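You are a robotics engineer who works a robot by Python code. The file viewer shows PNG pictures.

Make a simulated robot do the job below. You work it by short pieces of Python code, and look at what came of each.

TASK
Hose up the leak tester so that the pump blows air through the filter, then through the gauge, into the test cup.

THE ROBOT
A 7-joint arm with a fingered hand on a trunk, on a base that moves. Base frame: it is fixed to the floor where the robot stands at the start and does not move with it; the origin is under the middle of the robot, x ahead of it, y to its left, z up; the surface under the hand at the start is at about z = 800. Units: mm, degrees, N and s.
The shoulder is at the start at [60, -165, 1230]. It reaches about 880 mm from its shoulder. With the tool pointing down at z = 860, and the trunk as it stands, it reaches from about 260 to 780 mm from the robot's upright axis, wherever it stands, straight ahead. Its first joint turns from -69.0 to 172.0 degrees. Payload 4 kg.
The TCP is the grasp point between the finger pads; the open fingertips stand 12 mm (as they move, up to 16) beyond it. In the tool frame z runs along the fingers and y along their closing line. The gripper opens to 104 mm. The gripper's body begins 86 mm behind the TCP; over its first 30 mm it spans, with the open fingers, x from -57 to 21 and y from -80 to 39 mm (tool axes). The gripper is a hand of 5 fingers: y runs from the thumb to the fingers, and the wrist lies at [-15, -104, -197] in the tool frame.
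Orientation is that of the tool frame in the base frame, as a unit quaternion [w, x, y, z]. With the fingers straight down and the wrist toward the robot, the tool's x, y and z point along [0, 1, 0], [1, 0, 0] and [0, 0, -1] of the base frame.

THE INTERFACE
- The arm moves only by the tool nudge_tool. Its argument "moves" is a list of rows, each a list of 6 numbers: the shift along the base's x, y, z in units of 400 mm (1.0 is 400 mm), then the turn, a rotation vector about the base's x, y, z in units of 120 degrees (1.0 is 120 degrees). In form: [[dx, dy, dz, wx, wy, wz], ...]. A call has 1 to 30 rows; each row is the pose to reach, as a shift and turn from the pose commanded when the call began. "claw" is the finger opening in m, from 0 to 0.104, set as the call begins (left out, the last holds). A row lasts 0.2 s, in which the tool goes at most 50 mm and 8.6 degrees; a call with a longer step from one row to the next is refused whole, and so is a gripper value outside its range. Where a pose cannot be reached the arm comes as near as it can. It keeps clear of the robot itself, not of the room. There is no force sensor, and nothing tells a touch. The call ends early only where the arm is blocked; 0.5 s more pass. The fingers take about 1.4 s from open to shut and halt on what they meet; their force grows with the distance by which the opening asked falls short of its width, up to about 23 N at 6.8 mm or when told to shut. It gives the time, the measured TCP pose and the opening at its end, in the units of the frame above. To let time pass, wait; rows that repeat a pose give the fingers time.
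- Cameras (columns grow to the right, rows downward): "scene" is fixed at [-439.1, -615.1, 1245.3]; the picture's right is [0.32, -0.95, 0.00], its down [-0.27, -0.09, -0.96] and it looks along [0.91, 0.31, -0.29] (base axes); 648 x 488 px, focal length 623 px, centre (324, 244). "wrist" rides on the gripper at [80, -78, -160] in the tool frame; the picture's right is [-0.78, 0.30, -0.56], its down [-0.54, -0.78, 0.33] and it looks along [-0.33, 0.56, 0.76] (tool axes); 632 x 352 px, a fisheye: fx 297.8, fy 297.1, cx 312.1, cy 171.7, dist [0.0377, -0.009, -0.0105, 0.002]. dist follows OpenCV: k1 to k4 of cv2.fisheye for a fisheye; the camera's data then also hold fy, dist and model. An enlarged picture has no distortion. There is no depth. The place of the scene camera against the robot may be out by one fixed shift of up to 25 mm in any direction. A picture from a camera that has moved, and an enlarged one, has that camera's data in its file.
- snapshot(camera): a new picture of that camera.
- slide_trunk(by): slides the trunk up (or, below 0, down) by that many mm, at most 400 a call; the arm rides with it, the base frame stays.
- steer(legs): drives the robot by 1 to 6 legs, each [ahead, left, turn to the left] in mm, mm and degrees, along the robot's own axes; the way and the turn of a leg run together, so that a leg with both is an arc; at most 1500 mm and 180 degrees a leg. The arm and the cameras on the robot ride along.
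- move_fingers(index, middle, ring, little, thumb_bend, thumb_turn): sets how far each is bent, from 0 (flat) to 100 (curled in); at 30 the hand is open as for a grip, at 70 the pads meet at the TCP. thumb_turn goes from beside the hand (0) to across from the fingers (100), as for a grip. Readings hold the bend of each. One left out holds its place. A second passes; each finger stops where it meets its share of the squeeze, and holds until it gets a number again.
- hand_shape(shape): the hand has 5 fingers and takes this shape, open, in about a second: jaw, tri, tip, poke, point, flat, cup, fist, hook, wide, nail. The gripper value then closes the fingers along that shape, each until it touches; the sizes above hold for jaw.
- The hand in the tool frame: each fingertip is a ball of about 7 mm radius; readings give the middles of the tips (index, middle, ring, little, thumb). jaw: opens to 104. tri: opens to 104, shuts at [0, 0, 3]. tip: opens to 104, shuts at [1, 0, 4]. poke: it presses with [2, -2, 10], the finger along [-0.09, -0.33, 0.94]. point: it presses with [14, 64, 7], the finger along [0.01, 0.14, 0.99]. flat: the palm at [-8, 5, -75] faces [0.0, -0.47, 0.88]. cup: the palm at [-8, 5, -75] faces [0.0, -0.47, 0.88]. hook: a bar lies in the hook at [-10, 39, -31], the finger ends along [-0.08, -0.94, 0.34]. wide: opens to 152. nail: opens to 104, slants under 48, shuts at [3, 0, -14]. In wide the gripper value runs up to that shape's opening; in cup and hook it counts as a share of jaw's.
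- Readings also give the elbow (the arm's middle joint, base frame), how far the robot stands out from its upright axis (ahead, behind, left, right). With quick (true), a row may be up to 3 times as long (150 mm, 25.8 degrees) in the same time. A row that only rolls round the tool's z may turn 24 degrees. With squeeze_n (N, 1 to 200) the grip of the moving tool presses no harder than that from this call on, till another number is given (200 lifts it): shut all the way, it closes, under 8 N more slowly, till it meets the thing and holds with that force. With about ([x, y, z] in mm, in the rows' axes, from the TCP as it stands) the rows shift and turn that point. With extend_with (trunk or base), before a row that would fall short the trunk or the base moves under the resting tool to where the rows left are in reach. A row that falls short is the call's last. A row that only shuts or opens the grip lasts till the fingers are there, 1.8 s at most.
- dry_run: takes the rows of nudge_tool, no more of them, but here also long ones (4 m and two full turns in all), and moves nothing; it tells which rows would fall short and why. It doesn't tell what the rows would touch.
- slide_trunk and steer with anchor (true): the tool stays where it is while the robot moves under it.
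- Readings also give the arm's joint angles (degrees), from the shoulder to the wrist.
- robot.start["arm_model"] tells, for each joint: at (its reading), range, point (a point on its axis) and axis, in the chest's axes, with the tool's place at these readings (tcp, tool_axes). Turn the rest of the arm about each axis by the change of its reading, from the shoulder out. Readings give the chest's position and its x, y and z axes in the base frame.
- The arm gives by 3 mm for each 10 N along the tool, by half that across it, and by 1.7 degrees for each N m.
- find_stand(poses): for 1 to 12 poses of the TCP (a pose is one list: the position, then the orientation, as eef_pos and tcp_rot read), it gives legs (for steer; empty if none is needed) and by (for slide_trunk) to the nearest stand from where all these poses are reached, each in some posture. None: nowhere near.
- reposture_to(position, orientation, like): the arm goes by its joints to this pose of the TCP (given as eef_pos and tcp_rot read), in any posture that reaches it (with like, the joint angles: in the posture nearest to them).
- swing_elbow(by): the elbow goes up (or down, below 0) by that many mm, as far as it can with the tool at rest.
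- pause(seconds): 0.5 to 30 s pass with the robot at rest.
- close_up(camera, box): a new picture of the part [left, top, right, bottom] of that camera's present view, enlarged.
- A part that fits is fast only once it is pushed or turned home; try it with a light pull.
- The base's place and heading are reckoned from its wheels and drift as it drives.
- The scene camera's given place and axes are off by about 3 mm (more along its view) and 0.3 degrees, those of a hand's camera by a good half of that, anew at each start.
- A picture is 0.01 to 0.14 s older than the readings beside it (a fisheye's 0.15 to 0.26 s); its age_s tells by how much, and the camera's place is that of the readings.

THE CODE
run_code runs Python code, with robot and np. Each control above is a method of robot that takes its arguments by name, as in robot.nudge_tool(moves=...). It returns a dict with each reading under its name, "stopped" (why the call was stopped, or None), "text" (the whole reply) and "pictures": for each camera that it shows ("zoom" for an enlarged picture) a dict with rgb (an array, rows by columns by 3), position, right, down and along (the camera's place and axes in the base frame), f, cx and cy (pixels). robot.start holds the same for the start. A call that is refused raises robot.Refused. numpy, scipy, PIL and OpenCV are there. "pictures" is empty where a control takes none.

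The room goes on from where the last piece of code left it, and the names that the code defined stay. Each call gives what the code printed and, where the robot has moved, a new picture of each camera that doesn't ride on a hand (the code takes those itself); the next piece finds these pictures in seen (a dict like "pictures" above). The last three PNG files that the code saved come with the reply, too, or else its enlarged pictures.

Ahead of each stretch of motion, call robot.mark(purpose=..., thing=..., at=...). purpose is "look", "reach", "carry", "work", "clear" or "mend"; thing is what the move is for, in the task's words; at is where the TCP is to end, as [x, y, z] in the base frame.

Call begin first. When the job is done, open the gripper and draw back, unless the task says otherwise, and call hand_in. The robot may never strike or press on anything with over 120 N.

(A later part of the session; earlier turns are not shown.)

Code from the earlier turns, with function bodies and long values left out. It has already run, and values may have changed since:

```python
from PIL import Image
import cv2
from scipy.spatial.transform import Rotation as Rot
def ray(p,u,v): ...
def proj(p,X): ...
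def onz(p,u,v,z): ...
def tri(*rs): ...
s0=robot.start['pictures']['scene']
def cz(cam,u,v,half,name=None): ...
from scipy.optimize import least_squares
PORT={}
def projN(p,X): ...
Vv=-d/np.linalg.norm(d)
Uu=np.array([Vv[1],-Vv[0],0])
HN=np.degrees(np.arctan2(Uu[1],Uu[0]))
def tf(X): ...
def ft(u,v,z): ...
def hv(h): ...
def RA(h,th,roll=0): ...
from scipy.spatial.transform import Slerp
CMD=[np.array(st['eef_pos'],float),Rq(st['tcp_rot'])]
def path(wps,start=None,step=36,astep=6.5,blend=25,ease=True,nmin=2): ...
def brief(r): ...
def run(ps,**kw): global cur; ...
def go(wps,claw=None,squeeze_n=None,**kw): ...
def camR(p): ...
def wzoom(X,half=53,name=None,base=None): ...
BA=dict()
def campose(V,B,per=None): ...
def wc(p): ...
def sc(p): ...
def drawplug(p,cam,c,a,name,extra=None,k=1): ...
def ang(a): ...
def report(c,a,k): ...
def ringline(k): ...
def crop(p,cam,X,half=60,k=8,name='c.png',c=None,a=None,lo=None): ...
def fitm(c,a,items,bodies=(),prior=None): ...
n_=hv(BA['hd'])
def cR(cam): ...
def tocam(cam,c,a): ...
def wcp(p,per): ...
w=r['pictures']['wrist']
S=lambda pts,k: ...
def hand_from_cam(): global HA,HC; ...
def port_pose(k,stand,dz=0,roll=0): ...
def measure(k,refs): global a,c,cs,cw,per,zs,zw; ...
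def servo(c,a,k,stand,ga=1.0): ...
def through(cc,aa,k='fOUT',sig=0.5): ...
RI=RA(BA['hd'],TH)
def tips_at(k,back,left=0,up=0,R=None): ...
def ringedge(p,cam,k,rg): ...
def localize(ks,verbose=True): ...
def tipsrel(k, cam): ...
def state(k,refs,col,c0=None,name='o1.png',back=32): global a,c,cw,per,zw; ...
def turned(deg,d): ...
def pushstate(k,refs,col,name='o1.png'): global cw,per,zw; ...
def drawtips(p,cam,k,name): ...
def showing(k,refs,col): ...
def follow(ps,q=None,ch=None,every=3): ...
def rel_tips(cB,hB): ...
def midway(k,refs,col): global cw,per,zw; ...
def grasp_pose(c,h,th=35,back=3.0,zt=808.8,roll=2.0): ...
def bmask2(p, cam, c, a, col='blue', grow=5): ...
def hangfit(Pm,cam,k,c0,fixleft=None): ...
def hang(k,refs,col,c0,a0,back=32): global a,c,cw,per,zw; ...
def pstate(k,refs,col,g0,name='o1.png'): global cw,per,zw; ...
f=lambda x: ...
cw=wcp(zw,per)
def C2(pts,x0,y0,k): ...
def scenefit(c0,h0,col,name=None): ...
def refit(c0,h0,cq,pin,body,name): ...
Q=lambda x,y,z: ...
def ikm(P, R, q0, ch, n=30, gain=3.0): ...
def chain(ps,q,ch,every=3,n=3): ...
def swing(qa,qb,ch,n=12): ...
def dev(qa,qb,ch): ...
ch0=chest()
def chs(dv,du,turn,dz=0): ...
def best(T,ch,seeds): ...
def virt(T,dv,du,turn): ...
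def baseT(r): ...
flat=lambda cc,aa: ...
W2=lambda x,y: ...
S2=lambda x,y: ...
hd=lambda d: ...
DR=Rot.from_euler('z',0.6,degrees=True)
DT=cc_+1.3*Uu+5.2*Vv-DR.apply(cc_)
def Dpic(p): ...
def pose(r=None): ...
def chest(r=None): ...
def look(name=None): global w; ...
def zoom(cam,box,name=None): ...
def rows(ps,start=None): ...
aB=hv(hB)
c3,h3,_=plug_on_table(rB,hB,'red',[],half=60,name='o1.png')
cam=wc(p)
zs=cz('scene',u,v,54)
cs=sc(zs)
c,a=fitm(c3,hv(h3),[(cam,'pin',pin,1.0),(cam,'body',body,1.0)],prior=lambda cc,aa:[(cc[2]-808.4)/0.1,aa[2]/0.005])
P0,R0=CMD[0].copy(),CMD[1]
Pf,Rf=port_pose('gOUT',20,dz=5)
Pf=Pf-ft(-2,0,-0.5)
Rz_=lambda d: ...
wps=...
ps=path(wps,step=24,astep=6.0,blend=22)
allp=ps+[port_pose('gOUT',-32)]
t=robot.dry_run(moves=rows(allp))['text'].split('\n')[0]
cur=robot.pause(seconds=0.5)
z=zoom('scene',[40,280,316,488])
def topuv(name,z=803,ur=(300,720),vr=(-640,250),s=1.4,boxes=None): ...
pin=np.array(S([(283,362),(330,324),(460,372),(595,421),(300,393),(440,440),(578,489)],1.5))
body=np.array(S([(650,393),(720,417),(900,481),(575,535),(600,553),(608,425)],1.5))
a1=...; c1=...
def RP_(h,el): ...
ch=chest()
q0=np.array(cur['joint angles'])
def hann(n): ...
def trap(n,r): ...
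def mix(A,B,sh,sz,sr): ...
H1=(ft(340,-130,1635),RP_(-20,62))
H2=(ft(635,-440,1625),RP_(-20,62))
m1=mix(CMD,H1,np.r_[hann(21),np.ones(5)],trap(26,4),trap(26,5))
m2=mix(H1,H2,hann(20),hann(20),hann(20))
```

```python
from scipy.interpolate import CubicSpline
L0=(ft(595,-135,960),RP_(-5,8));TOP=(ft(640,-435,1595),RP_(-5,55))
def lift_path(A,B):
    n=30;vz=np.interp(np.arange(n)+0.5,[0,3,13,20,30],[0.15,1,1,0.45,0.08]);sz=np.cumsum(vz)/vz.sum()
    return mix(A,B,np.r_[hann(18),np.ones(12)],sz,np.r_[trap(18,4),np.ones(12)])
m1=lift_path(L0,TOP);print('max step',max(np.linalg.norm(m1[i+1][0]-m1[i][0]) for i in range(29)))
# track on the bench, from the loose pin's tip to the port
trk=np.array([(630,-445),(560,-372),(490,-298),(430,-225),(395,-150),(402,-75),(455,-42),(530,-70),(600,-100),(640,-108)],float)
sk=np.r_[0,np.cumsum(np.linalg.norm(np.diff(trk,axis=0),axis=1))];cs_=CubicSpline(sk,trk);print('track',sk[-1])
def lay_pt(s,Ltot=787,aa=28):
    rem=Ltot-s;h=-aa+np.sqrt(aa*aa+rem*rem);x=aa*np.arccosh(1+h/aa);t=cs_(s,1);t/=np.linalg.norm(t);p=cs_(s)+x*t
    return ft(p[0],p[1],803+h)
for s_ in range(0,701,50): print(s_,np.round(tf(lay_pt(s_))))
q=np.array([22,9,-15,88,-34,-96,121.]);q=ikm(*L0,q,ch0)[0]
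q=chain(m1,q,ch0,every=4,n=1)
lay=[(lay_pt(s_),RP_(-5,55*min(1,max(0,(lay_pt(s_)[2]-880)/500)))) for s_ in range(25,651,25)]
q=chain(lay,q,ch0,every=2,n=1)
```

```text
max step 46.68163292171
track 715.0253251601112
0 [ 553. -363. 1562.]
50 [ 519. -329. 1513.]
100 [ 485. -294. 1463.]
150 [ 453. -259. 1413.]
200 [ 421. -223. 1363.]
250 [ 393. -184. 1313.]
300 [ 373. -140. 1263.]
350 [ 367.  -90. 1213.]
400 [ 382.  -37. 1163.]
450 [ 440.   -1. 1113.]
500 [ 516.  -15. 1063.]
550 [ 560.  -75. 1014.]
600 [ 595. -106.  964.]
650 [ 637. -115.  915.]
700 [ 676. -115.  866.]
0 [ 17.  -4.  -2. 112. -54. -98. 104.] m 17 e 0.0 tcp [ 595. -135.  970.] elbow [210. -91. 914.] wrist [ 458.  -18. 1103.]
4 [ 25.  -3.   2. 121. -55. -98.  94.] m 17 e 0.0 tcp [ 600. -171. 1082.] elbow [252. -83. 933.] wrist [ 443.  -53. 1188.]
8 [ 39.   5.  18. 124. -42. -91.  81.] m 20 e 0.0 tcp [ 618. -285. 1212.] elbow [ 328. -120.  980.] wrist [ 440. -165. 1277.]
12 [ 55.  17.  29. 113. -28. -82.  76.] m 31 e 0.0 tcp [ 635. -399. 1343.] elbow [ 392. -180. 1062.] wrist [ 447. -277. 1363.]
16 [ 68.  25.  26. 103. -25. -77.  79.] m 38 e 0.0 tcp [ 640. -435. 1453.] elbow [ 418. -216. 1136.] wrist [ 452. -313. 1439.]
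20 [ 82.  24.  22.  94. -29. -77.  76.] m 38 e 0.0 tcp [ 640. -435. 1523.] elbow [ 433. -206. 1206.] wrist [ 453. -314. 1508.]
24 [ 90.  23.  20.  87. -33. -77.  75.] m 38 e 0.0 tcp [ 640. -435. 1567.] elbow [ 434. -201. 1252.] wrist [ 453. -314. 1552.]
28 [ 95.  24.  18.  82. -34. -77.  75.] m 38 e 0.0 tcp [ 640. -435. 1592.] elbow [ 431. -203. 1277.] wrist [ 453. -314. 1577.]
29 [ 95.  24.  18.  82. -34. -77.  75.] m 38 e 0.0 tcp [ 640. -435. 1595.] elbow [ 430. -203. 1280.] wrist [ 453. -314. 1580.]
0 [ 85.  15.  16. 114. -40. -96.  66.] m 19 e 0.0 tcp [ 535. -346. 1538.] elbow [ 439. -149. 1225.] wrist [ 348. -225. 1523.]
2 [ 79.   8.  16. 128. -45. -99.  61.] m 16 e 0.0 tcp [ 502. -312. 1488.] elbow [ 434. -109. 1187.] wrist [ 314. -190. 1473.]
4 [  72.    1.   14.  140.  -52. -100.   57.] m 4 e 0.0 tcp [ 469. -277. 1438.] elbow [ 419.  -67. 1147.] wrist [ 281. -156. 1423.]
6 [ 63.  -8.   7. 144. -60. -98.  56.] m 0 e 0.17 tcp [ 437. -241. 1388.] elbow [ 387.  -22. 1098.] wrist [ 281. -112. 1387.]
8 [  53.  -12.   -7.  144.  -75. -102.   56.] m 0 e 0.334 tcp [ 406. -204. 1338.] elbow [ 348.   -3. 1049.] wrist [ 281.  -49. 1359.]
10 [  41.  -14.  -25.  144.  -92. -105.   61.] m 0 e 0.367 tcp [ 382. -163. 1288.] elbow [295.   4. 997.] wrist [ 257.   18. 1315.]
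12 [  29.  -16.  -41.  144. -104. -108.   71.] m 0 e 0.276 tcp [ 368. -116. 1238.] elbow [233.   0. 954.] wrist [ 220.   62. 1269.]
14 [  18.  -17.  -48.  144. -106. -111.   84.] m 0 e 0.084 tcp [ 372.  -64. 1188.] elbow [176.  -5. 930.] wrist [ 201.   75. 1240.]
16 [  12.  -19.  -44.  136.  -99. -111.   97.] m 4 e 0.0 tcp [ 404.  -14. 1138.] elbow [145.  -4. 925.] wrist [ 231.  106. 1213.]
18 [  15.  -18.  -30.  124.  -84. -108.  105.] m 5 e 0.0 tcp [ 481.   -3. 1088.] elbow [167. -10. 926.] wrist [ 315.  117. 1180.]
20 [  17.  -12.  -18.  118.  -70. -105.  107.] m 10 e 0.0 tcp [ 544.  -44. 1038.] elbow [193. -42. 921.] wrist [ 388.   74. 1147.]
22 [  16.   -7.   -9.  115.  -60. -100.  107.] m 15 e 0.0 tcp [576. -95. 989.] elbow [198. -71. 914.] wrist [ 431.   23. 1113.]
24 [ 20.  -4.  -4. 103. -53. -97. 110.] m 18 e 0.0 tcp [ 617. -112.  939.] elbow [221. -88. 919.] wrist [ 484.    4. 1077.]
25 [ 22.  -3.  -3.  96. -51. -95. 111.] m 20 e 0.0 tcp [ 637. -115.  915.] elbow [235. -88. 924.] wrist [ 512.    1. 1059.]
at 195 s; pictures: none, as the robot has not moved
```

```python
def spline_path(pts,step,ramp=3):
    pts=np.array(pts,float);sk=np.r_[0,np.cumsum(np.linalg.norm(np.diff(pts,axis=0),axis=1))];f=CubicSpline(sk,pts,bc_type='natural')
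    n=int(np.ceil(sk[-1]/step+ramp));return f(trap(n,ramp)*sk[-1])
def elev(z): return 55*float(np.clip((z-900)/520,0,1))
layp=[(640,-435,1595),(600,-400,1578),(553,-358,1552),(500,-303,1480),(452,-245,1395),(425,-180,1305),(428,-110,1205),(475,-65,1105),(550,-85,1000),(600,-104,920)]
lay=[(ft(*p),RP_(-5,elev(p[2]))) for p in spline_path(layp,32)];print(len(lay))
Gp=grasp_pose(ft(595,-410,808.4),HN-47)
for dv,du,turn in((0,-110,0),(60,-100,-10)):
    print('== stand',dv,du,turn);ch=chs(dv,du,turn)
    q=ikm(*L0,[22,9,-15,88,-34,-96,121.],ch,n=6)[0]
    q=chain(m1,q,ch,every=8,n=1);q=chain(lay,q,ch,every=3,n=1)
    q=chain(path([tips_at('gOUT',60),tips_at('gOUT',25)],start=lay[-1]),q,ch,every=9,n=1)
    q=chain(path([(ft(600,-130,900),RI),(Gp[0]+[0,0,70],Gp[1]),Gp],start=tips_at('gOUT',40)),q,ch,every=9,n=1)
    q=chain(path([(Gp[0]+[0,0,40],Gp[1]),tips_at('cIN',60),tips_at('cIN',25)],start=Gp),q,ch,every=9,n=1)
```

```text
32
== stand 0 -110 0
0 [ 33.   2.  -2.  88. -47. -93. 111.] m 22 e 0.0 tcp [ 595. -135.  970.] elbow [ 185. -100.  956.] wrist [ 458.  -18. 1103.]
8 [ 46.  12.  13. 100. -40. -83.  95.] m 32 e 0.0 tcp [ 618. -285. 1212.] elbow [ 253. -150. 1017.] wrist [ 440. -165. 1277.]
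16 [ 72.  33.  11.  79. -25. -66. 100.] m 49 e 0.0 tcp [ 640. -435. 1453.] elbow [ 303. -257. 1162.] wrist [ 452. -313. 1439.]
24 [ 94.  33.   1.  61. -27. -66.  98.] m 49 e 0.0 tcp [ 640. -435. 1567.] elbow [ 309. -251. 1272.] wrist [ 453. -314. 1552.]
29 [100.  32.  -1.  55. -28. -64.  98.] m 51 e 0.0 tcp [ 640. -435. 1595.] elbow [ 305. -247. 1303.] wrist [ 453. -314. 1580.]
0 [ 99.  32.  -1.  57. -28. -66.  98.] m 49 e 0.0 tcp [ 636. -432. 1593.] elbow [ 307. -246. 1298.] wrist [ 449. -310. 1578.]
3 [ 89.  27.   6.  79. -31. -77.  91.] m 38 e 0.0 tcp [ 583. -385. 1570.] elbow [ 321. -215. 1247.] wrist [ 395. -264. 1555.]
6 [ 79.  18.  11. 102. -37. -86.  84.] m 29 e 0.0 tcp [ 525. -330. 1520.] elbow [ 326. -167. 1187.] wrist [ 337. -209. 1505.]
9 [ 67.   8.  13. 120. -44. -89.  79.] m 24 e 0.0 tcp [ 481. -282. 1448.] elbow [ 308. -111. 1117.] wrist [ 293. -161. 1433.]
12 [ 56.  -0.   8. 132. -53. -93.  77.] m 12 e 0.0 tcp [ 444. -232. 1376.] elbow [ 273.  -71. 1060.] wrist [ 256. -110. 1377.]
15 [ 45.  -6.  -2. 136. -64. -98.  79.] m 8 e 0.0 tcp [ 424. -177. 1300.] elbow [ 225.  -42. 1009.] wrist [ 238.  -55. 1329.]
18 [  35.   -9.  -11.  134.  -71. -102.   87.] m 10 e 0.0 tcp [ 424. -121. 1222.] elbow [174. -34. 968.] wrist [ 244.   -1. 1279.]
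21 [  29.  -10.  -14.  123.  -70. -104.   98.] m 11 e 0.0 tcp [ 453.  -75. 1142.] elbow [143. -34. 949.] wrist [ 284.   45. 1226.]
24 [  28.   -9.  -10.  109.  -63. -102.  105.] m 13 e 0.0 tcp [ 504.  -67. 1064.] elbow [145. -46. 945.] wrist [ 348.   52. 1172.]
27 [ 31.  -5.  -5.  94. -54. -97. 110.] m 18 e 0.0 tcp [559. -89. 987.] elbow [165. -67. 950.] wrist [ 421.   28. 1118.]
30 [ 35.  -0.  -4.  79. -47. -94. 115.] m 21 e 0.0 tcp [ 597. -103.  924.] elbow [190. -87. 963.] wrist [ 475.   13. 1072.]
31 [ 35.  -0.  -4.  78. -46. -94. 115.] m 21 e 0.0 tcp [ 600. -104.  920.] elbow [192. -87. 964.] wrist [ 479.   12. 1068.]
0 [ 35.   1.  -5.  76. -44. -93. 117.] m 22 e 0.0 tcp [ 605. -105.  911.] elbow [195. -95. 965.] wrist [ 483.    9. 1060.]
4 [ 45.   7. -13.  50. -34. -80. 125.] m 30 e 0.0 tcp [ 669. -109.  854.] elbow [ 242. -112. 1006.] wrist [ 544.   -4. 1007.]
0 [ 41.   8. -14.  59. -32. -85. 124.] m 30 e 0.0 tcp [ 648. -111.  860.] elbow [ 226. -127.  988.] wrist [ 523.   -7. 1013.]
9 [ 44.  14.  19.  53. -51. -92. 130.] m 23 e 0.0 tcp [ 592. -372.  884.] elbow [ 247. -167. 1011.] wrist [ 563. -214. 1040.]
13 [ 53.  18.  28.  24. -61. -79. 147.] m 22 e 0.0 tcp [ 591. -407.  811.] elbow [ 275. -183. 1051.] wrist [ 578. -247.  968.]
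0 [ 52.  17.  30.  28. -63. -80. 144.] m 26 e 0.0 tcp [ 591. -407.  819.] elbow [ 273. -178. 1047.] wrist [ 578. -247.  976.]
9 [ 34.  19.  20.  61. -32. -63.  97.] m 42 e 0.0 tcp [ 642. -376.  854.] elbow [ 206. -205.  976.] wrist [ 518. -269. 1007.]
11 [ 39.  22.  14.  51. -30. -61. 101.] m 45 e 0.0 tcp [ 669. -375.  854.] elbow [ 228. -216. 1000.] wrist [ 544. -271. 1007.]
== stand 60 -100 -10
0 [ 34.   3. -10.  86. -40. -92. 112.] m 23 e 0.0 tcp [ 595. -135.  970.] elbow [181. -96. 962.] wrist [ 458.  -18. 1103.]
8 [ 48.  15.   3.  95. -31. -83. 101.] m 32 e 0.0 tcp [ 618. -285. 1212.] elbow [ 237. -168. 1029.] wrist [ 440. -165. 1277.]
16 [ 76.  33.  -1.  69. -17. -61. 106.] m 54 e 0.0 tcp [ 640. -435. 1453.] elbow [ 268. -260. 1182.] wrist [ 452. -313. 1439.]
24 [ 99.  31.  -9.  49. -18. -59. 104.] m 47 e 0.0 tcp [ 640. -435. 1567.] elbow [ 273. -245. 1295.] wrist [ 453. -314. 1552.]
29 [105.  29. -10.  41. -20. -57. 103.] m 39 e 0.0 tcp [ 640. -435. 1595.] elbow [ 268. -237. 1330.] wrist [ 453. -314. 1580.]
0 [104.  29. -10.  44. -19. -59. 103.] m 42 e 0.0 tcp [ 636. -432. 1593.] elbow [ 269. -238. 1323.] wrist [ 449. -310. 1578.]
3 [ 91.  28.  -3.  72. -20. -75.  98.] m 40 e 0.0 tcp [ 583. -385. 1570.] elbow [ 285. -232. 1256.] wrist [ 395. -264. 1555.]
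6 [ 78.  23.   3.  96. -25. -87.  93.] m 28 e 0.0 tcp [ 525. -330. 1520.] elbow [ 294. -203. 1188.] wrist [ 337. -209. 1505.]
9 [ 65.  15.   6. 116. -31. -92.  89.] m 23 e 0.0 tcp [ 481. -282. 1448.] elbow [ 286. -159. 1113.] wrist [ 293. -161. 1433.]
12 [ 56.   5.   5. 129. -41. -97.  83.] m 15 e 0.0 tcp [ 444. -232. 1376.] elbow [ 264. -104. 1057.] wrist [ 256. -110. 1377.]
15 [ 46.  -6.  -2. 136. -54. -99.  79.] m 8 e 0.0 tcp [ 424. -177. 1300.] elbow [ 223.  -42. 1009.] wrist [ 238.  -55. 1329.]
18 [  35.   -8.  -12.  134.  -62. -102.   86.] m 10 e 0.0 tcp [ 424. -121. 1222.] elbow [174. -27. 967.] wrist [ 244.   -1. 1279.]
21 [  28.  -10.  -17.  124.  -63. -103.   96.] m 12 e 0.0 tcp [ 453.  -75. 1142.] elbow [142. -22. 946.] wrist [ 284.   45. 1226.]
24 [  28.   -8.  -15.  110.  -57. -100.  104.] m 15 e 0.0 tcp [ 504.  -67. 1064.] elbow [140. -32. 943.] wrist [ 348.   52. 1172.]
27 [ 31.  -3. -12.  94. -47. -96. 110.] m 19 e 0.0 tcp [559. -89. 987.] elbow [161. -59. 951.] wrist [ 421.   28. 1118.]
30 [ 36.   1. -13.  78. -39. -93. 115.] m 22 e 0.0 tcp [ 597. -103.  924.] elbow [187. -83. 968.] wrist [ 475.   13. 1072.]
31 [ 36.   1. -13.  76. -39. -93. 116.] m 22 e 0.0 tcp [ 600. -104.  920.] elbow [189. -83. 969.] wrist [ 479.   12. 1068.]
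0 [ 37.   3. -15.  74. -37. -92. 117.] m 23 e 0.0 tcp [ 605. -105.  911.] elbow [191. -91. 971.] wrist [ 483.    9. 1060.]
4 [ 48.   5. -23.  47. -27. -77. 125.] m 28 e 0.0 tcp [ 669. -109.  854.] elbow [ 237.  -98. 1018.] wrist [ 544.   -4. 1007.]
0 [ 44.   8. -25.  57. -25. -82. 124.] m 31 e 0.0 tcp [ 648. -111.  860.] elbow [ 221. -115. 1000.] wrist [ 523.   -7. 1013.]
9 [ 51.  14.   5.  41. -43. -88. 134.] m 27 e 0.0 tcp [ 592. -372.  884.] elbow [ 247. -161. 1040.] wrist [ 563. -214. 1040.]
13 [ 64.  17.  10.   4. -52. -72. 153.] m 2 e 0.071 tcp [ 591. -407.  811.] elbow [ 279. -177. 1107.] wrist [ 562. -247.  973.]
0 [ 65.  17.  12.   4. -54. -72. 153.] m 2 e 0.061 tcp [ 591. -407.  819.] elbow [ 281. -177. 1110.] wrist [ 565. -247.  980.]
9 [ 170.  -10.  -38.    2. -125.  -97.  172.] m 0 e 5.465 tcp [ 642. -376.  854.] elbow [   7.  -28. 1562.] wrist [  64.   25. 1873.]
11 [ 170.  -23.  -30.    2. -116. -115.  172.] m 0 e 5.45 tcp [ 669. -375.  854.] elbow [  -5.   45. 1539.] wrist [  42.  170. 1830.]
at 195 s; pictures: none, as the robot has not moved
```

```python
robot.mark(purpose='mend',thing='loose plug of the red hose, hanging over the bench edge',at=[float(x) for x in TOP[0]])
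L0=(ft(600,-135,960),RP_(-5,8))
go([L0],step=24)
b=baseT(cur);pos=DR.apply(b[0])+DT;h=cur['robot x, y, heading'][2]+0.6
th=5-h;d=Rot.from_euler('z',-h-th/2,degrees=True).apply(-85*Uu-20*Vv-pos);d*=np.radians(th/2)/np.sin(np.radians(th/2));print(d,th)
Pb=pose()
cur=robot.steer(legs=[[float(d[0]),float(d[1]),float(th)]],anchor=True);print(cur['text'])
brief(cur)
cur=robot.pause(seconds=0.5);look('w.png');brief(cur)
```

```text
t 196.7 stopped None | uvz [ 594.84 -135.46  958.2 ] err [-5.16 -0.46 -1.8 ] rot err [-0.11  0.11  0.06] gap 0.1
  q [23.0, 18.1, 108.7, 117.9, -23.9, -68.7, 47.3] elbow [323.05 224.64 935.4 ] tips [1.6, 2.0, 4.8] [-2.7, -7.5, 3.7] trunk [-725.0, 185.0] base [32.8, 179.3, 50.0]
[-194.41 -103.06   -0.  ] -45.6
t: 200.8
eef_pos: [540.0, -285.6, 958.0]
tcp_rot: [0.067, 0.917, -0.162, 0.358]
finger_gap: 0.1
shape: tip
bend: [69.0, 93.0, 95.0, 96.0, 70.0, 100.0]
fingertips: [[1.6, 2.2, 3.2], [-9.0, -3.9, -46.0], [-24.6, -6.4, -56.3], [-36.8, -8.3, -61.8], [-2.7, -7.5, 3.7]]
joint angles: [44.3, -17.8, 73.4, 120.6, -56.2, -55.5, 62.9]
elbow: [284.6, 131.1, 997.0]
trunk travel left (down, up): [-724.0, 186.0]
robot x, y, heading: [-14.6, 69.3, 26.4]
stands out: [376.0, 240.0, 240.0, 581.0]
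chest position: [-10.9, 68.9, 1230.0]
chest axes: [[0.8973, 0.4413, -0.0022], [-0.4413, 0.8973, 0.0022], [0.0029, -0.001, 1.0]]
cut short: leg 1
t 200.8 stopped None | uvz [ 599.6  -126.94  958.  ] err [-0.4   8.06 -2.  ] rot err [-0.28  0.4   0.59] gap 0.1
  q [44.3, -17.8, 73.4, 120.6, -56.2, -55.5, 62.9] elbow [240.33 201.06 997.  ] tips [1.6, 2.2, 3.2] [-2.7, -7.5, 3.7] trunk [-724.0, 186.0] base [-14.6, 69.3, 26.4]
t 201.3 stopped None | uvz [ 599.27 -127.24  958.  ] err [-0.73  7.76 -2.  ] rot err [-0.28  0.4   0.59] gap 0.1
  q [44.3, -17.8, 73.4, 120.6, -56.1, -55.5, 62.8] elbow [240.33 201.06 997.  ] tips [1.6, 2.2, 3.2] [-2.7, -7.5, 3.7] trunk [-724.0, 186.0] base [-14.5, 69.3, 26.4]
at 201 s; pictures: scene, w.png
```

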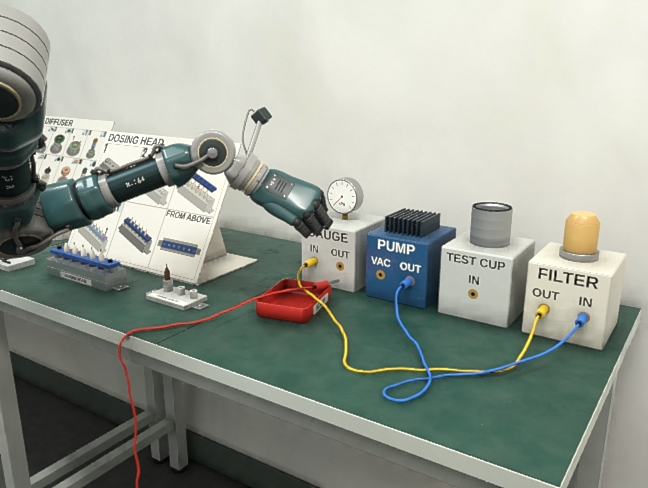

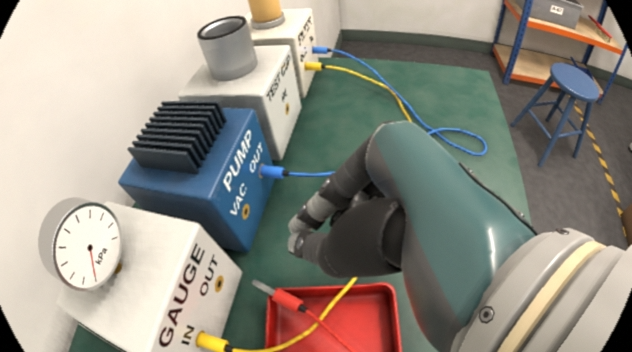

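```python
look()
def localize2(ks,sp=10,sy=1.0):
    n=hv(BA['hd']);pics={k:wzoom(PORT[k],base=wc(w)) for k in ks}
    V=dict(kind='wrist',pos=np.array(w['position'],float),R=camR(w));x=np.zeros(6)
    for rg in(40,30,22,12,6,5):
        obs=[]
        for k,p in pics.items():
            cam=wcp(p,x);Pp=ringedge(p,cam,k,rg)
            if len(Pp)>12: obs.append((k,np.c_[(Pp[:,0]-cam['cx'])/p['f'],(Pp[:,1]-cam['cy'])/p['f'],np.ones(len(Pp))]))
        def f(x,raw=False):
            pos,Rm=campose(V,BA,x);o=[]
            for kk,D in obs:
                d=D@Rm.T;C=PORT[kk];t=((C-pos)@n)/(d@n);X=pos+d*t[:,None];rv=X-C;rr=np.linalg.norm(rv,axis=1)
                e=rv/rr[:,None];m=np.cross(np.cross(n,e),d);m/=np.linalg.norm(m,axis=1)[:,None]
                o.append((rr-BA['r'])*np.abs((m*e).sum(1))/(np.linalg.norm(C-pos)*0.0009))
            if raw: return o
            r=np.concatenate(o) if o else np.zeros(0);fs=max(1.0,rg/5)
            return np.r_[np.sign(r)*fs*np.sqrt(np.log1p((r/fs)**2)),x[:2]/sp,x[2]/0.7,x[3:5]/0.1,x[5]/sy]
        x=least_squares(f,x).x
    print('rings',[(o,len(r),round(float(np.median(np.abs(r))),2)) for (o,_),r in zip(obs,f(x,True))],'per',x);return x
per=localize2(['gOUT','pVAC','cIN'])
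cam=wcp(w,per);X0=onz(cam,285,299,838);print(tf(X0))
zw=wzoom(X0,53,base=wc(w));cw=wcp(zw,per);drawplug(zw,cw,X0+[0,0,500],n_,'o1.png',k=1.5,extra=ringline('gOUT'))
u,v=proj(sc(s0),X0);zs=cz('scene',u-8,v,54);cs=sc(zs);Image.fromarray(cv2.resize(zs['rgb'],None,fx=1.8,fy=1.8,interpolation=cv2.INTER_CUBIC)).save('o2.png')
```

```text
rings [('gOUT', 48, 0.34), ('pVAC', 48, 0.52), ('cIN', 48, 0.41)] per [-0.5  -4.52  0.28  0.01  0.01 -0.49]
[ 627.37 -110.81  838.  ]
at 205 s; pictures: o1.png, o2.png
```

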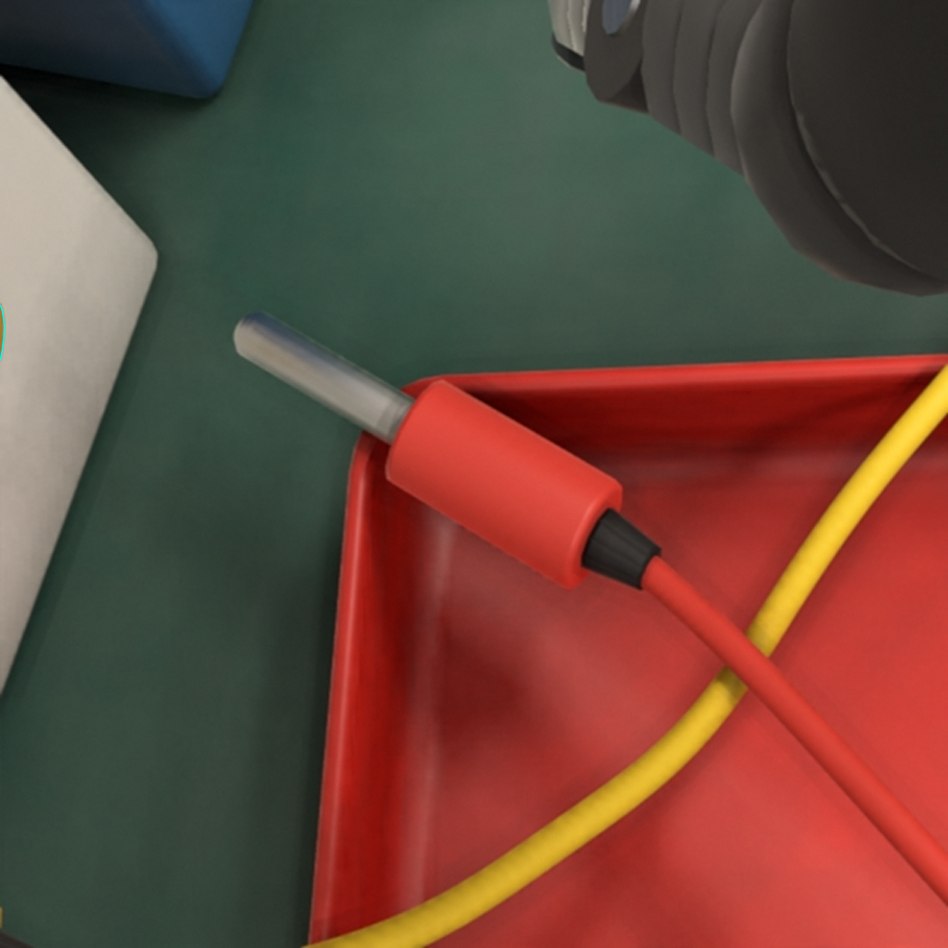

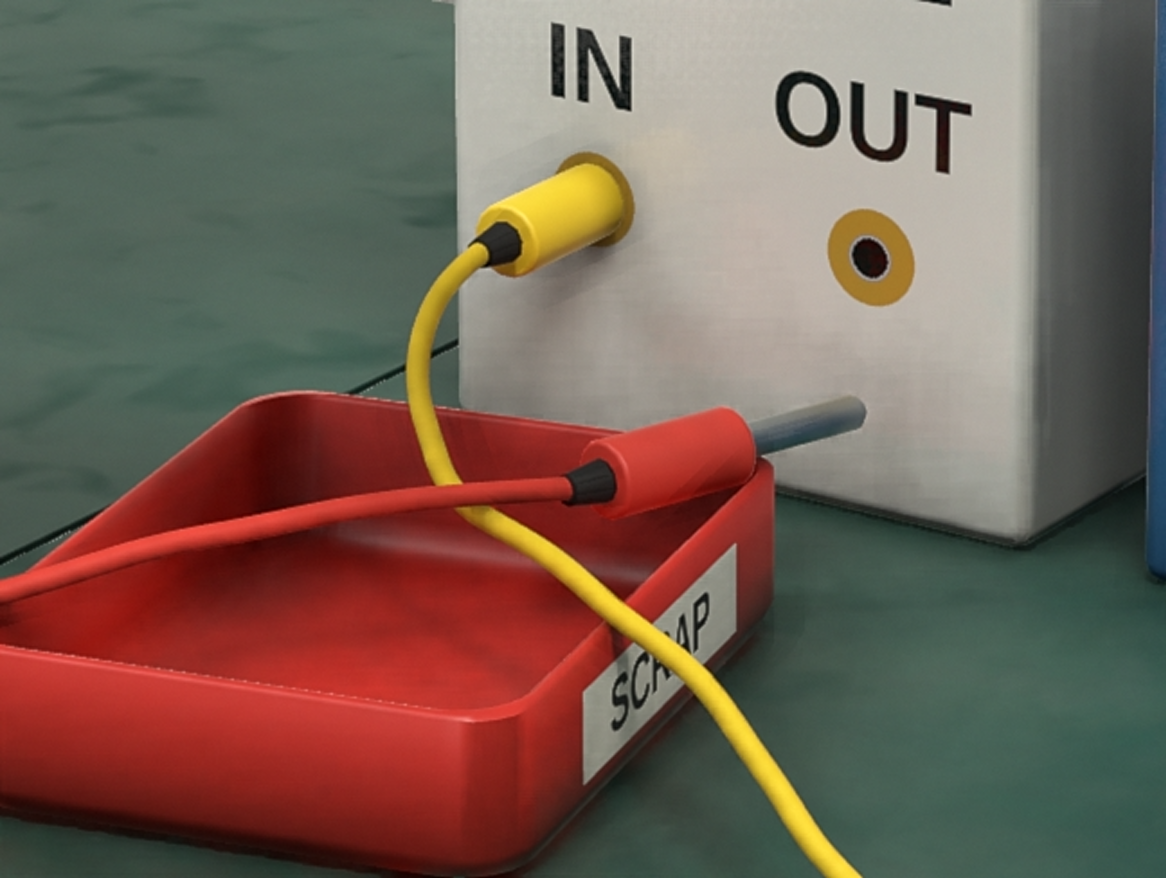

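```python
def absorb(per):
    # move the planar part of a ring fix into the reckoning correction
    global DR,DT
    Rz=Rot.from_euler('z',per[5],degrees=True);p0=wc(w)['position'];t=np.array([per[0],per[1],0])
    DT=Rz.apply(DT-p0)+p0+t;DT[2]=0;DR=Rz*DR
absorb(per);print(np.degrees(DR.as_rotvec()),DT)
P,R=pose();CMD[0]=P-ft(-2.5,-1,-1.5);CMD[1]=Rot.from_rotvec(np.radians([0.1,-0.3,0]))*R;brief(cur)
pinw=np.array(S([(233,335),(275,318),(410,398),(245,361),(385,442)],1.5));bodyw=np.array(S([(460,388),(610,477),(395,489),(560,584),(622,500),(402,425)],1.5))
pins=np.array(S([(867,412),(760,421),(840,397),(762,454),(850,431)],1.8));bodys=np.array(S([(620,436),(715,409),(635,514),(740,482),(756,445)],1.8))
c,a=fitm(X0+[0,0,-4],hv(HN-25),[(cw,'pin',pinw,1.0),(cw,'body',bodyw,1.0),(cs,'pin',pins,1.0),(cs,'body',bodys,1.0)])
print(tf(c),ang(a)-[HN,0]);drawplug(zw,cw,c,a,'o1.png',k=1.3)
Wq=lambda x,y:ray(cw,(x+0.5)/1.5-0.5,(y+0.5)/1.5-0.5);Sq=lambda x,y:ray(cs,(x+0.5)/1.8-0.5,(y+0.5)/1.8-0.5)
X,e=tri(Wq(747,667),Sq(462,497));print('hose crossing',tf(X),e)
X,e=tri(Wq(940,375),Sq(632,622));print('yellow on rim',tf(X),e)
for z in(826,830):
    print(z,'right rim',[np.round(tf(onz(cw,x/1.5,y/1.5,z))) for x,y in((450,376),(900,358))],'rear rim',[np.round(tf(onz(cw,x/1.5,y/1.5,z))) for x,y in((354,470),(314,930))],'scene right rim',[np.round(tf(onz(cs,x/1.8,y/1.8,z))) for x,y in((757,478),(540,688))])
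look();zw2=wzoom(X0,53,base=wc(w));drawplug(zw2,wc(zw2),c,a,'o2.png',k=1.3)
```

```text
[0.   0.   0.11] [3.64 0.31 0.  ]
t 201.3 stopped None | uvz [ 599.3  -132.14  958.  ] err [-2.5 -1.  -1.5] rot err [-0.1  0.3  0. ] gap 0.1
  q [44.3, -17.8, 73.4, 120.6, -56.1, -55.5, 62.8] elbow [240.33 201.06 997.  ] tips [1.6, 2.2, 3.2] [-2.7, -7.5, 3.7] trunk [-724.0, 186.0] base [-14.5, 69.3, 26.4]
   res [ 1.3  1.  -0.1  1.2 -0. ]
   res [ 1.2 -0.7  1.7 -0.7  1.1 -1.6]
   res [ 1.9 -1.2 -0.5 -0.9  0.5]
   res [-0.7 -0.6 -1.2 -1.8  1.4]
[ 625.67 -110.5   834.88] [-16.34  -0.56]
hose crossing [589.15 -94.69 837.44] [np.float64(0.9854050247742333), np.float64(0.9854050247742767)]
yellow on rim [ 573.37 -136.91  829.03] [np.float64(1.361723440208933), np.float64(1.3617234402089986)]
826 right rim [array([ 639., -124.,  826.]), array([ 578., -138.,  826.])] rear rim [array([ 648., -110.,  826.]), array([637., -59., 826.])] scene right rim [array([ 648., -114.,  826.]), array([ 550., -137.,  826.])]
830 right rim [array([ 638., -123.,  830.]), array([ 578., -137.,  830.])] rear rim [array([ 647., -109.,  830.]), array([636., -59., 830.])] scene right rim [array([ 639., -120.,  830.]), array([ 542., -142.,  830.])]
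at 208 s; pictures: o1.png, o2.png
```

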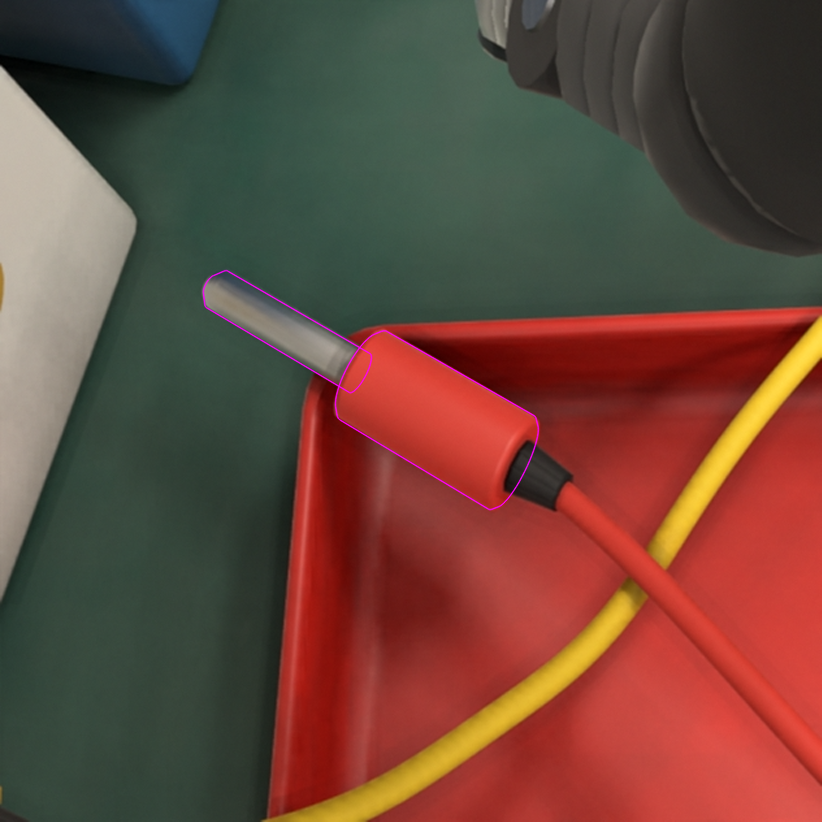

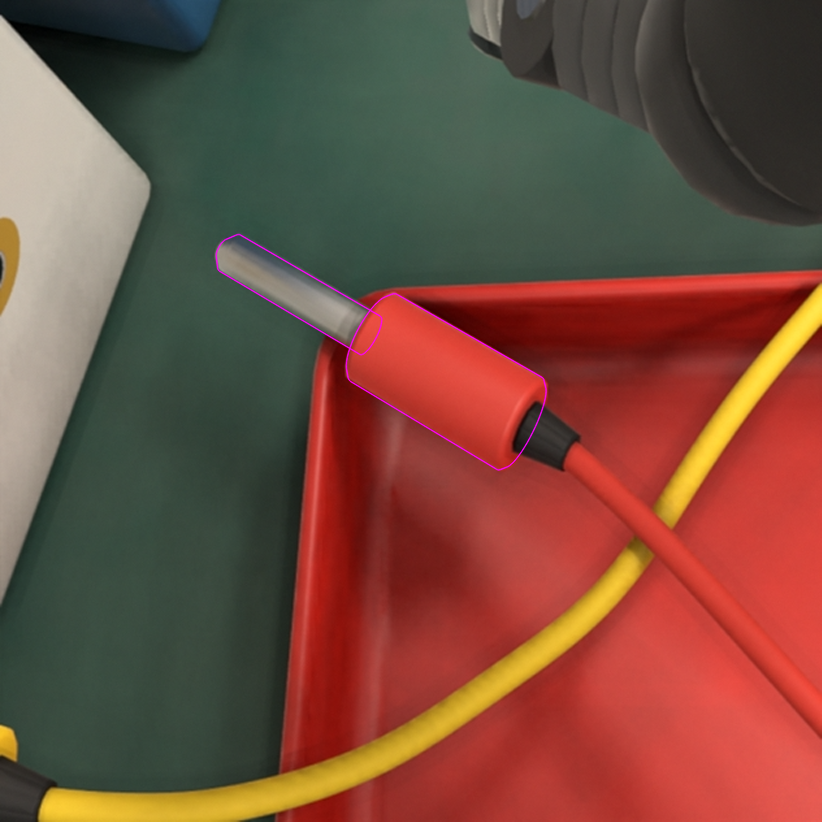

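```python
cT,aT=c.copy(),a.copy();hT=hd(aT)
def air_grasp(c,a,R,back=1.5,below=0.3):
    ax=R.apply([0.819,0,0.574]);dn=R.apply([-0.574,0,0.819])
    return c-back*a-below*dn-R.apply([0.8,-1.0,3.65]),R
RT=RA(hT,35,-13);GT=air_grasp(cT,aT,RT);E0=ft(-2.5,-1,-1.0);dn=RT.apply([-0.574,0,0.819])
hov=(GT[0]-E0-24*dn,RT)
ps=path([(hov[0]-25*dn,RT),hov],step=24,blend=12)
allp=ps+[GT,(GT[0]+[0,0,18],RT),tips_at('gOUT',55),tips_at('gOUT',25)]
follow(allp,every=2);t=robot.dry_run(moves=rows(allp))['text'].split('\n')[0];print(t);assert t.startswith('every')
robot.mark(purpose='mend',thing='red hose plug that slipped onto the scrap tray',at=[float(x) for x in GT[0]])
run(ps,claw=0.024,squeeze_n=200)
cur=robot.pause(seconds=0.5);look('w.png');per=localize(['gOUT','pVAC'])
def tips_vs(c,a,cam):
    P,R=pose();Mt=R.inv().as_matrix()@camR(w);pos=np.array([80.0,-77.3,-160.4])+Mt@BA['he'][:3];Mt=Mt@Rot.from_rotvec(np.radians(BA['he'][3:])).as_matrix()
    r_=R.apply([0,1,0]);r_-=a*(r_@a);r_/=np.linalg.norm(r_);up_=np.cross(r_,a);o=[]
    for i in(0,4):
        X=cam['position']+cR(cam)@(Mt.T@(np.array(cur['fingertips'][i])-pos));o.append(np.array([(X-c)@a,(X-c)@r_,(X-c)@up_]));print('tip along,right,up',np.round(o[-1],1),'z',round(X[2],1))
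    return (o[0]+o[1])/2,np.array([a,r_,up_])
zw=wzoom(cT+10*aT,56,base=wc(w));cw=wcp(zw,per);drawplug(zw,cw,cT,aT,'o1.png',k=1.3);tips_vs(cT,aT,cw)
u,v=proj(sc(s0),cT+[0,0,15]);zs=cz('scene',u,v,54);cs=sc(zs);drawplug(zs,cs,cT,aT,'o2.png',k=1.5)
```

```text
0 [ 45. -18.  73. 118. -59. -54.  65.] e 0.0 elbow [ 246.  202. 1000.] wrist [ 470.   -9. 1089.]
2 [ 46. -19.  74. 108. -79. -51.  83.] e 0.0 elbow [ 244.  210. 1006.] wrist [ 506.   30. 1054.]
4 [ 45. -17.  72.  94. -97. -56. 101.] e 0.0 elbow [ 252.  199. 1000.] wrist [ 543.   65. 1008.]
6 [ 43. -16.  73.  91. -97. -56. 104.] e 0.0 elbow [250. 192. 992.] wrist [543.  63. 988.]
8 [ 43. -16.  74.  92. -96. -55. 104.] e 0.0 elbow [248. 189. 989.] wrist [539.  56. 981.]
10 [ 49. -11.  82.  95. -64. -45.  69.] e 0.0 elbow [ 286.  185. 1009.] wrist [ 544.   -4. 1007.]
every row is in reach
t 212.6 stopped None | uvz [ 623.74 -104.    862.2 ] err [-1.79 -0.55 -0.06] rot err [-0.43  0.13  0.05] gap 24.2
  q [28.2, -9.0, 52.5, 92.4, -81.2, -72.8, 104.6] elbow [221.17 119.7  935.3 ] tips [0.5, 18.3, 4.1] [0.2, -20.4, 2.6] trunk [-724.0, 186.0] base [-14.6, 69.4, 26.4]
rings [('gOUT', 48, 0.3), ('pVAC', 48, 0.4)] per [-1.54 -1.03  0.72 -0.13  0.11  0.05]
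tip along,right,up [-1.9 20.9 24. ] z 863.0
tip along,right,up [ -3.1 -17.9  24.9] z 855.0
at 214 s; pictures: scene, w.png, o1.png, o2.png
```

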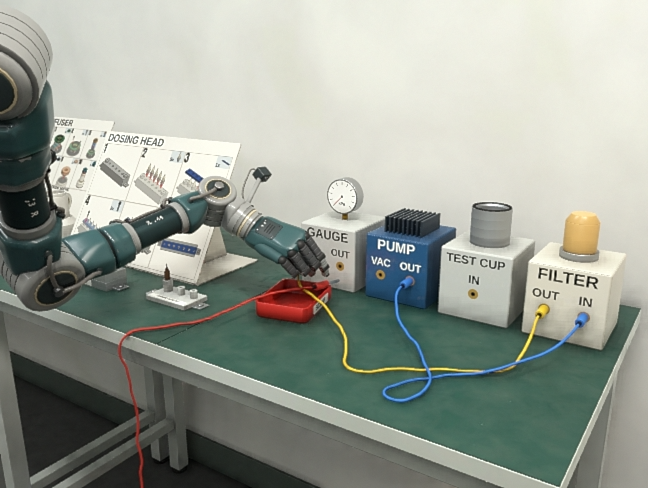

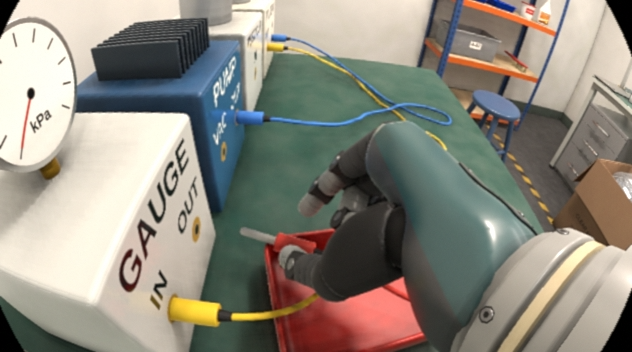

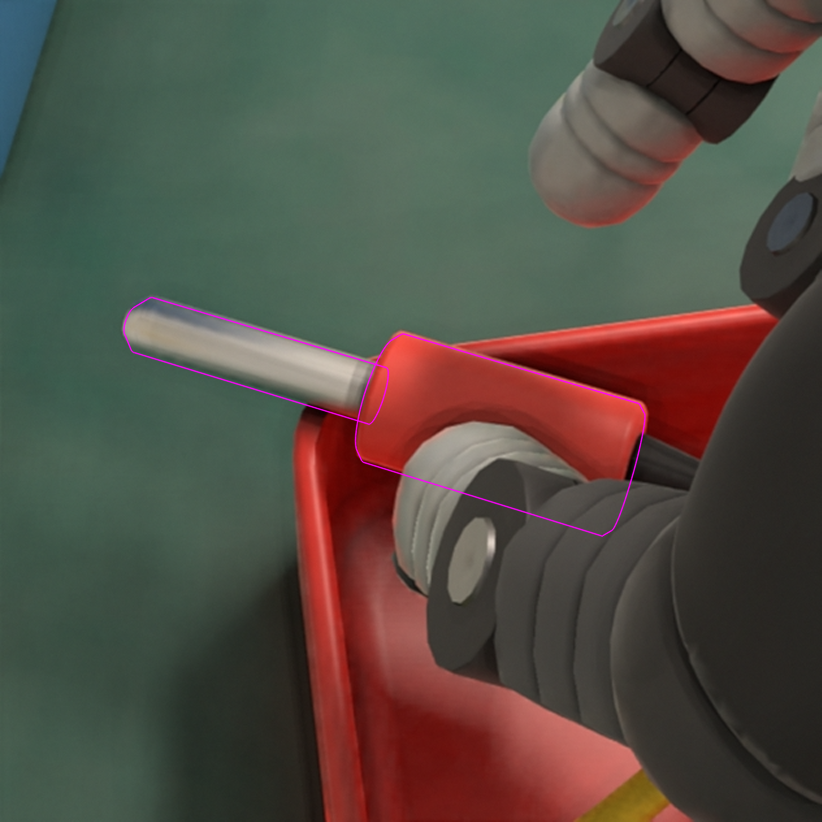

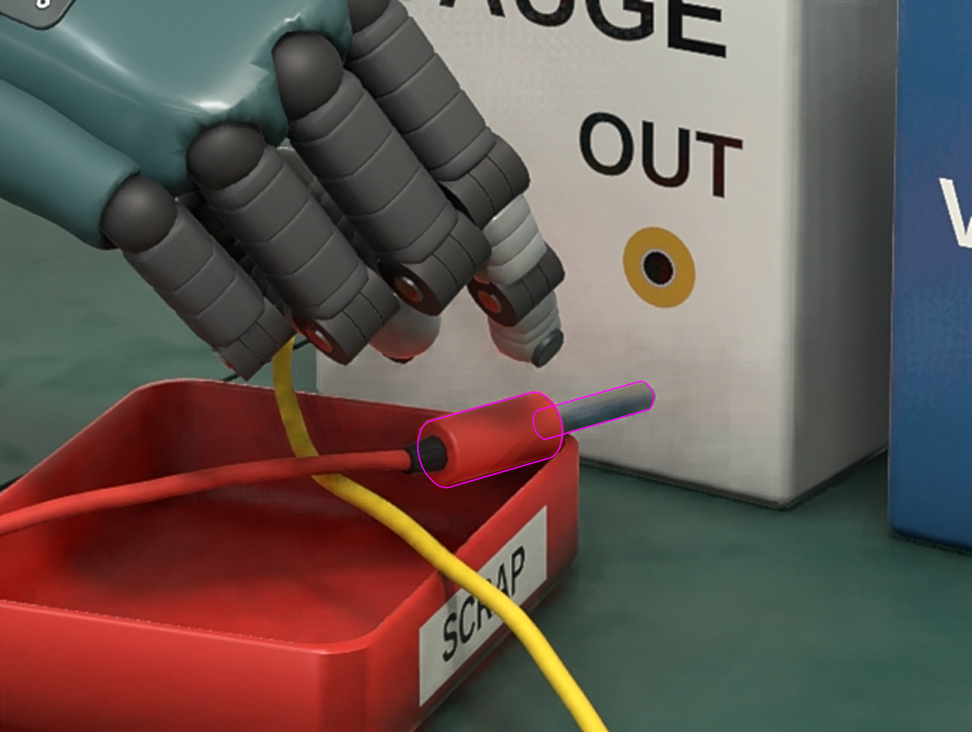

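```python
m,B=tips_vs(cT,aT,cw);P0,R0=CMD[0].copy(),CMD[1]
T=(P0+(np.array([-2.0,0,0.5])-m)@B,R0)
go([(T[0]+10*B[2],R0),T],step=10,blend=5)
cur=robot.pause(seconds=0.5);look();per=localize(['gOUT','pVAC'])
zw=wzoom(cT+10*aT,56,base=wc(w));cw=wcp(zw,per);drawplug(zw,cw,cT,aT,'o1.png',k=1.3);tips_vs(cT,aT,cw)
u,v=proj(sc(s0),cT+[0,0,5]);zs=cz('scene',u,v,54);cs=sc(zs);drawplug(zs,cs,cT,aT,'o2.png',k=1.5)
```

```text
tip along,right,up [-1.9 20.9 24. ] z 863.0
tip along,right,up [ -3.1 -17.9  24.9] z 855.0
t 217.8 stopped None | uvz [ 622.69 -106.98  838.5 ] err [-1.95  0.41 -0.11] rot err [-0.25  0.1   0.21] gap 24.2
  q [22.7, -5.3, 47.2, 89.8, -75.8, -76.8, 108.9] elbow [218.6   85.64 921.9 ] tips [0.5, 18.3, 4.1] [0.2, -20.4, 2.6] trunk [-724.0, 186.0] base [-14.6, 69.3, 26.4]
rings [('gOUT', 48, 0.21), ('pVAC', 48, 0.47)] per [-1.99 -0.94 -0.61 -0.03  0.12  0.07]
tip along,right,up [-2.4 19.2  0.1] z 839.4
tip along,right,up [ -3.6 -19.5   1.1] z 831.5
at 219 s; pictures: scene, o1.png, o2.png
```

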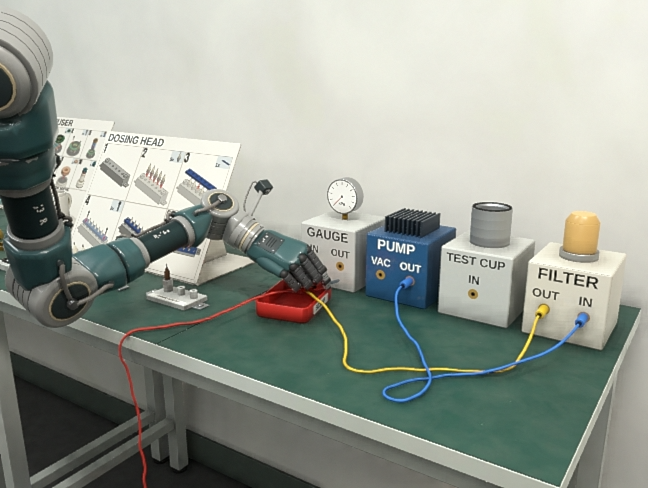

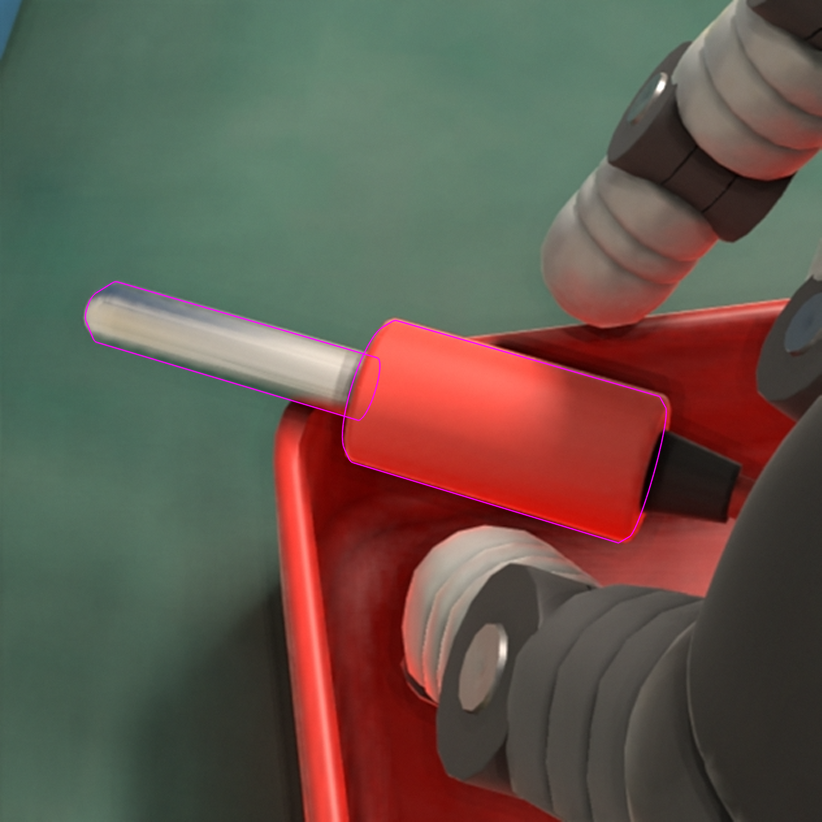

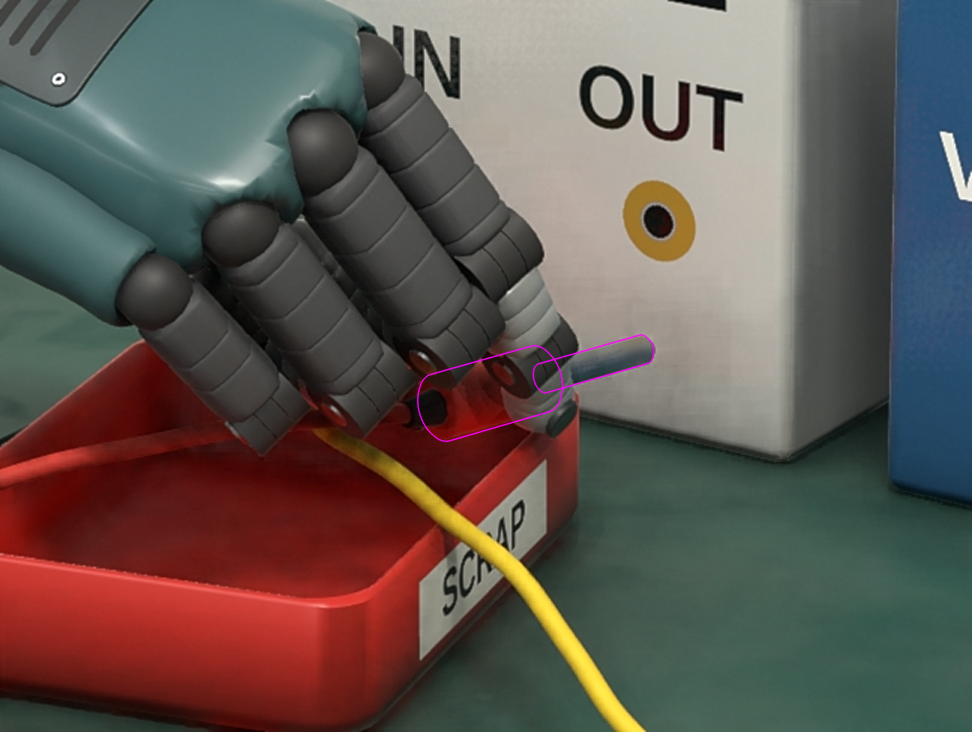

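```python
P0,R0=CMD[0].copy(),CMD[1]
T=(P0+np.array([1.0,0.1,-0.5])@B,R0)
run([T]*5,claw=0.0,squeeze_n=12)
look();per=localize(['gOUT','pVAC'])
zw=wzoom(cT+10*aT,56,base=wc(w));cw=wcp(zw,per);drawplug(zw,cw,cT,aT,'o1.png',k=1.3);tips_vs(cT,aT,cw)
zs=cz('scene',u,v,54);cs=sc(zs);drawplug(zs,cs,cT,aT,'o2.png',k=1.5)
CC,CA=tocam(cw,cT,aT);hand_from_cam()
```

```text
t 222.4 stopped None | uvz [ 623.88 -108.32  835.8 ] err [-1.65 -0.44 -2.34] rot err [-0.22  0.08  0.11] gap 12.9
  q [21.7, -4.2, 45.6, 89.2, -74.4, -78.2, 109.7] elbow [222.7   75.87 918.4 ] tips [1.1, 14.3, 4.2] [0.6, -8.9, 1.5] trunk [-724.0, 186.0] base [-14.6, 69.3, 26.4]
rings [] per [-0. -0.  0.  0.  0.  0.]
tip along,right,up [ 2.2 13.8 -0.6] z 837.4
tip along,right,up [ 0.2 -9.4  1.3] z 834.0
in hand [-0.34  0.5   2.4 ] [ 0.81 -0.    0.58]
at 223 s; pictures: scene, o1.png, o2.png
```

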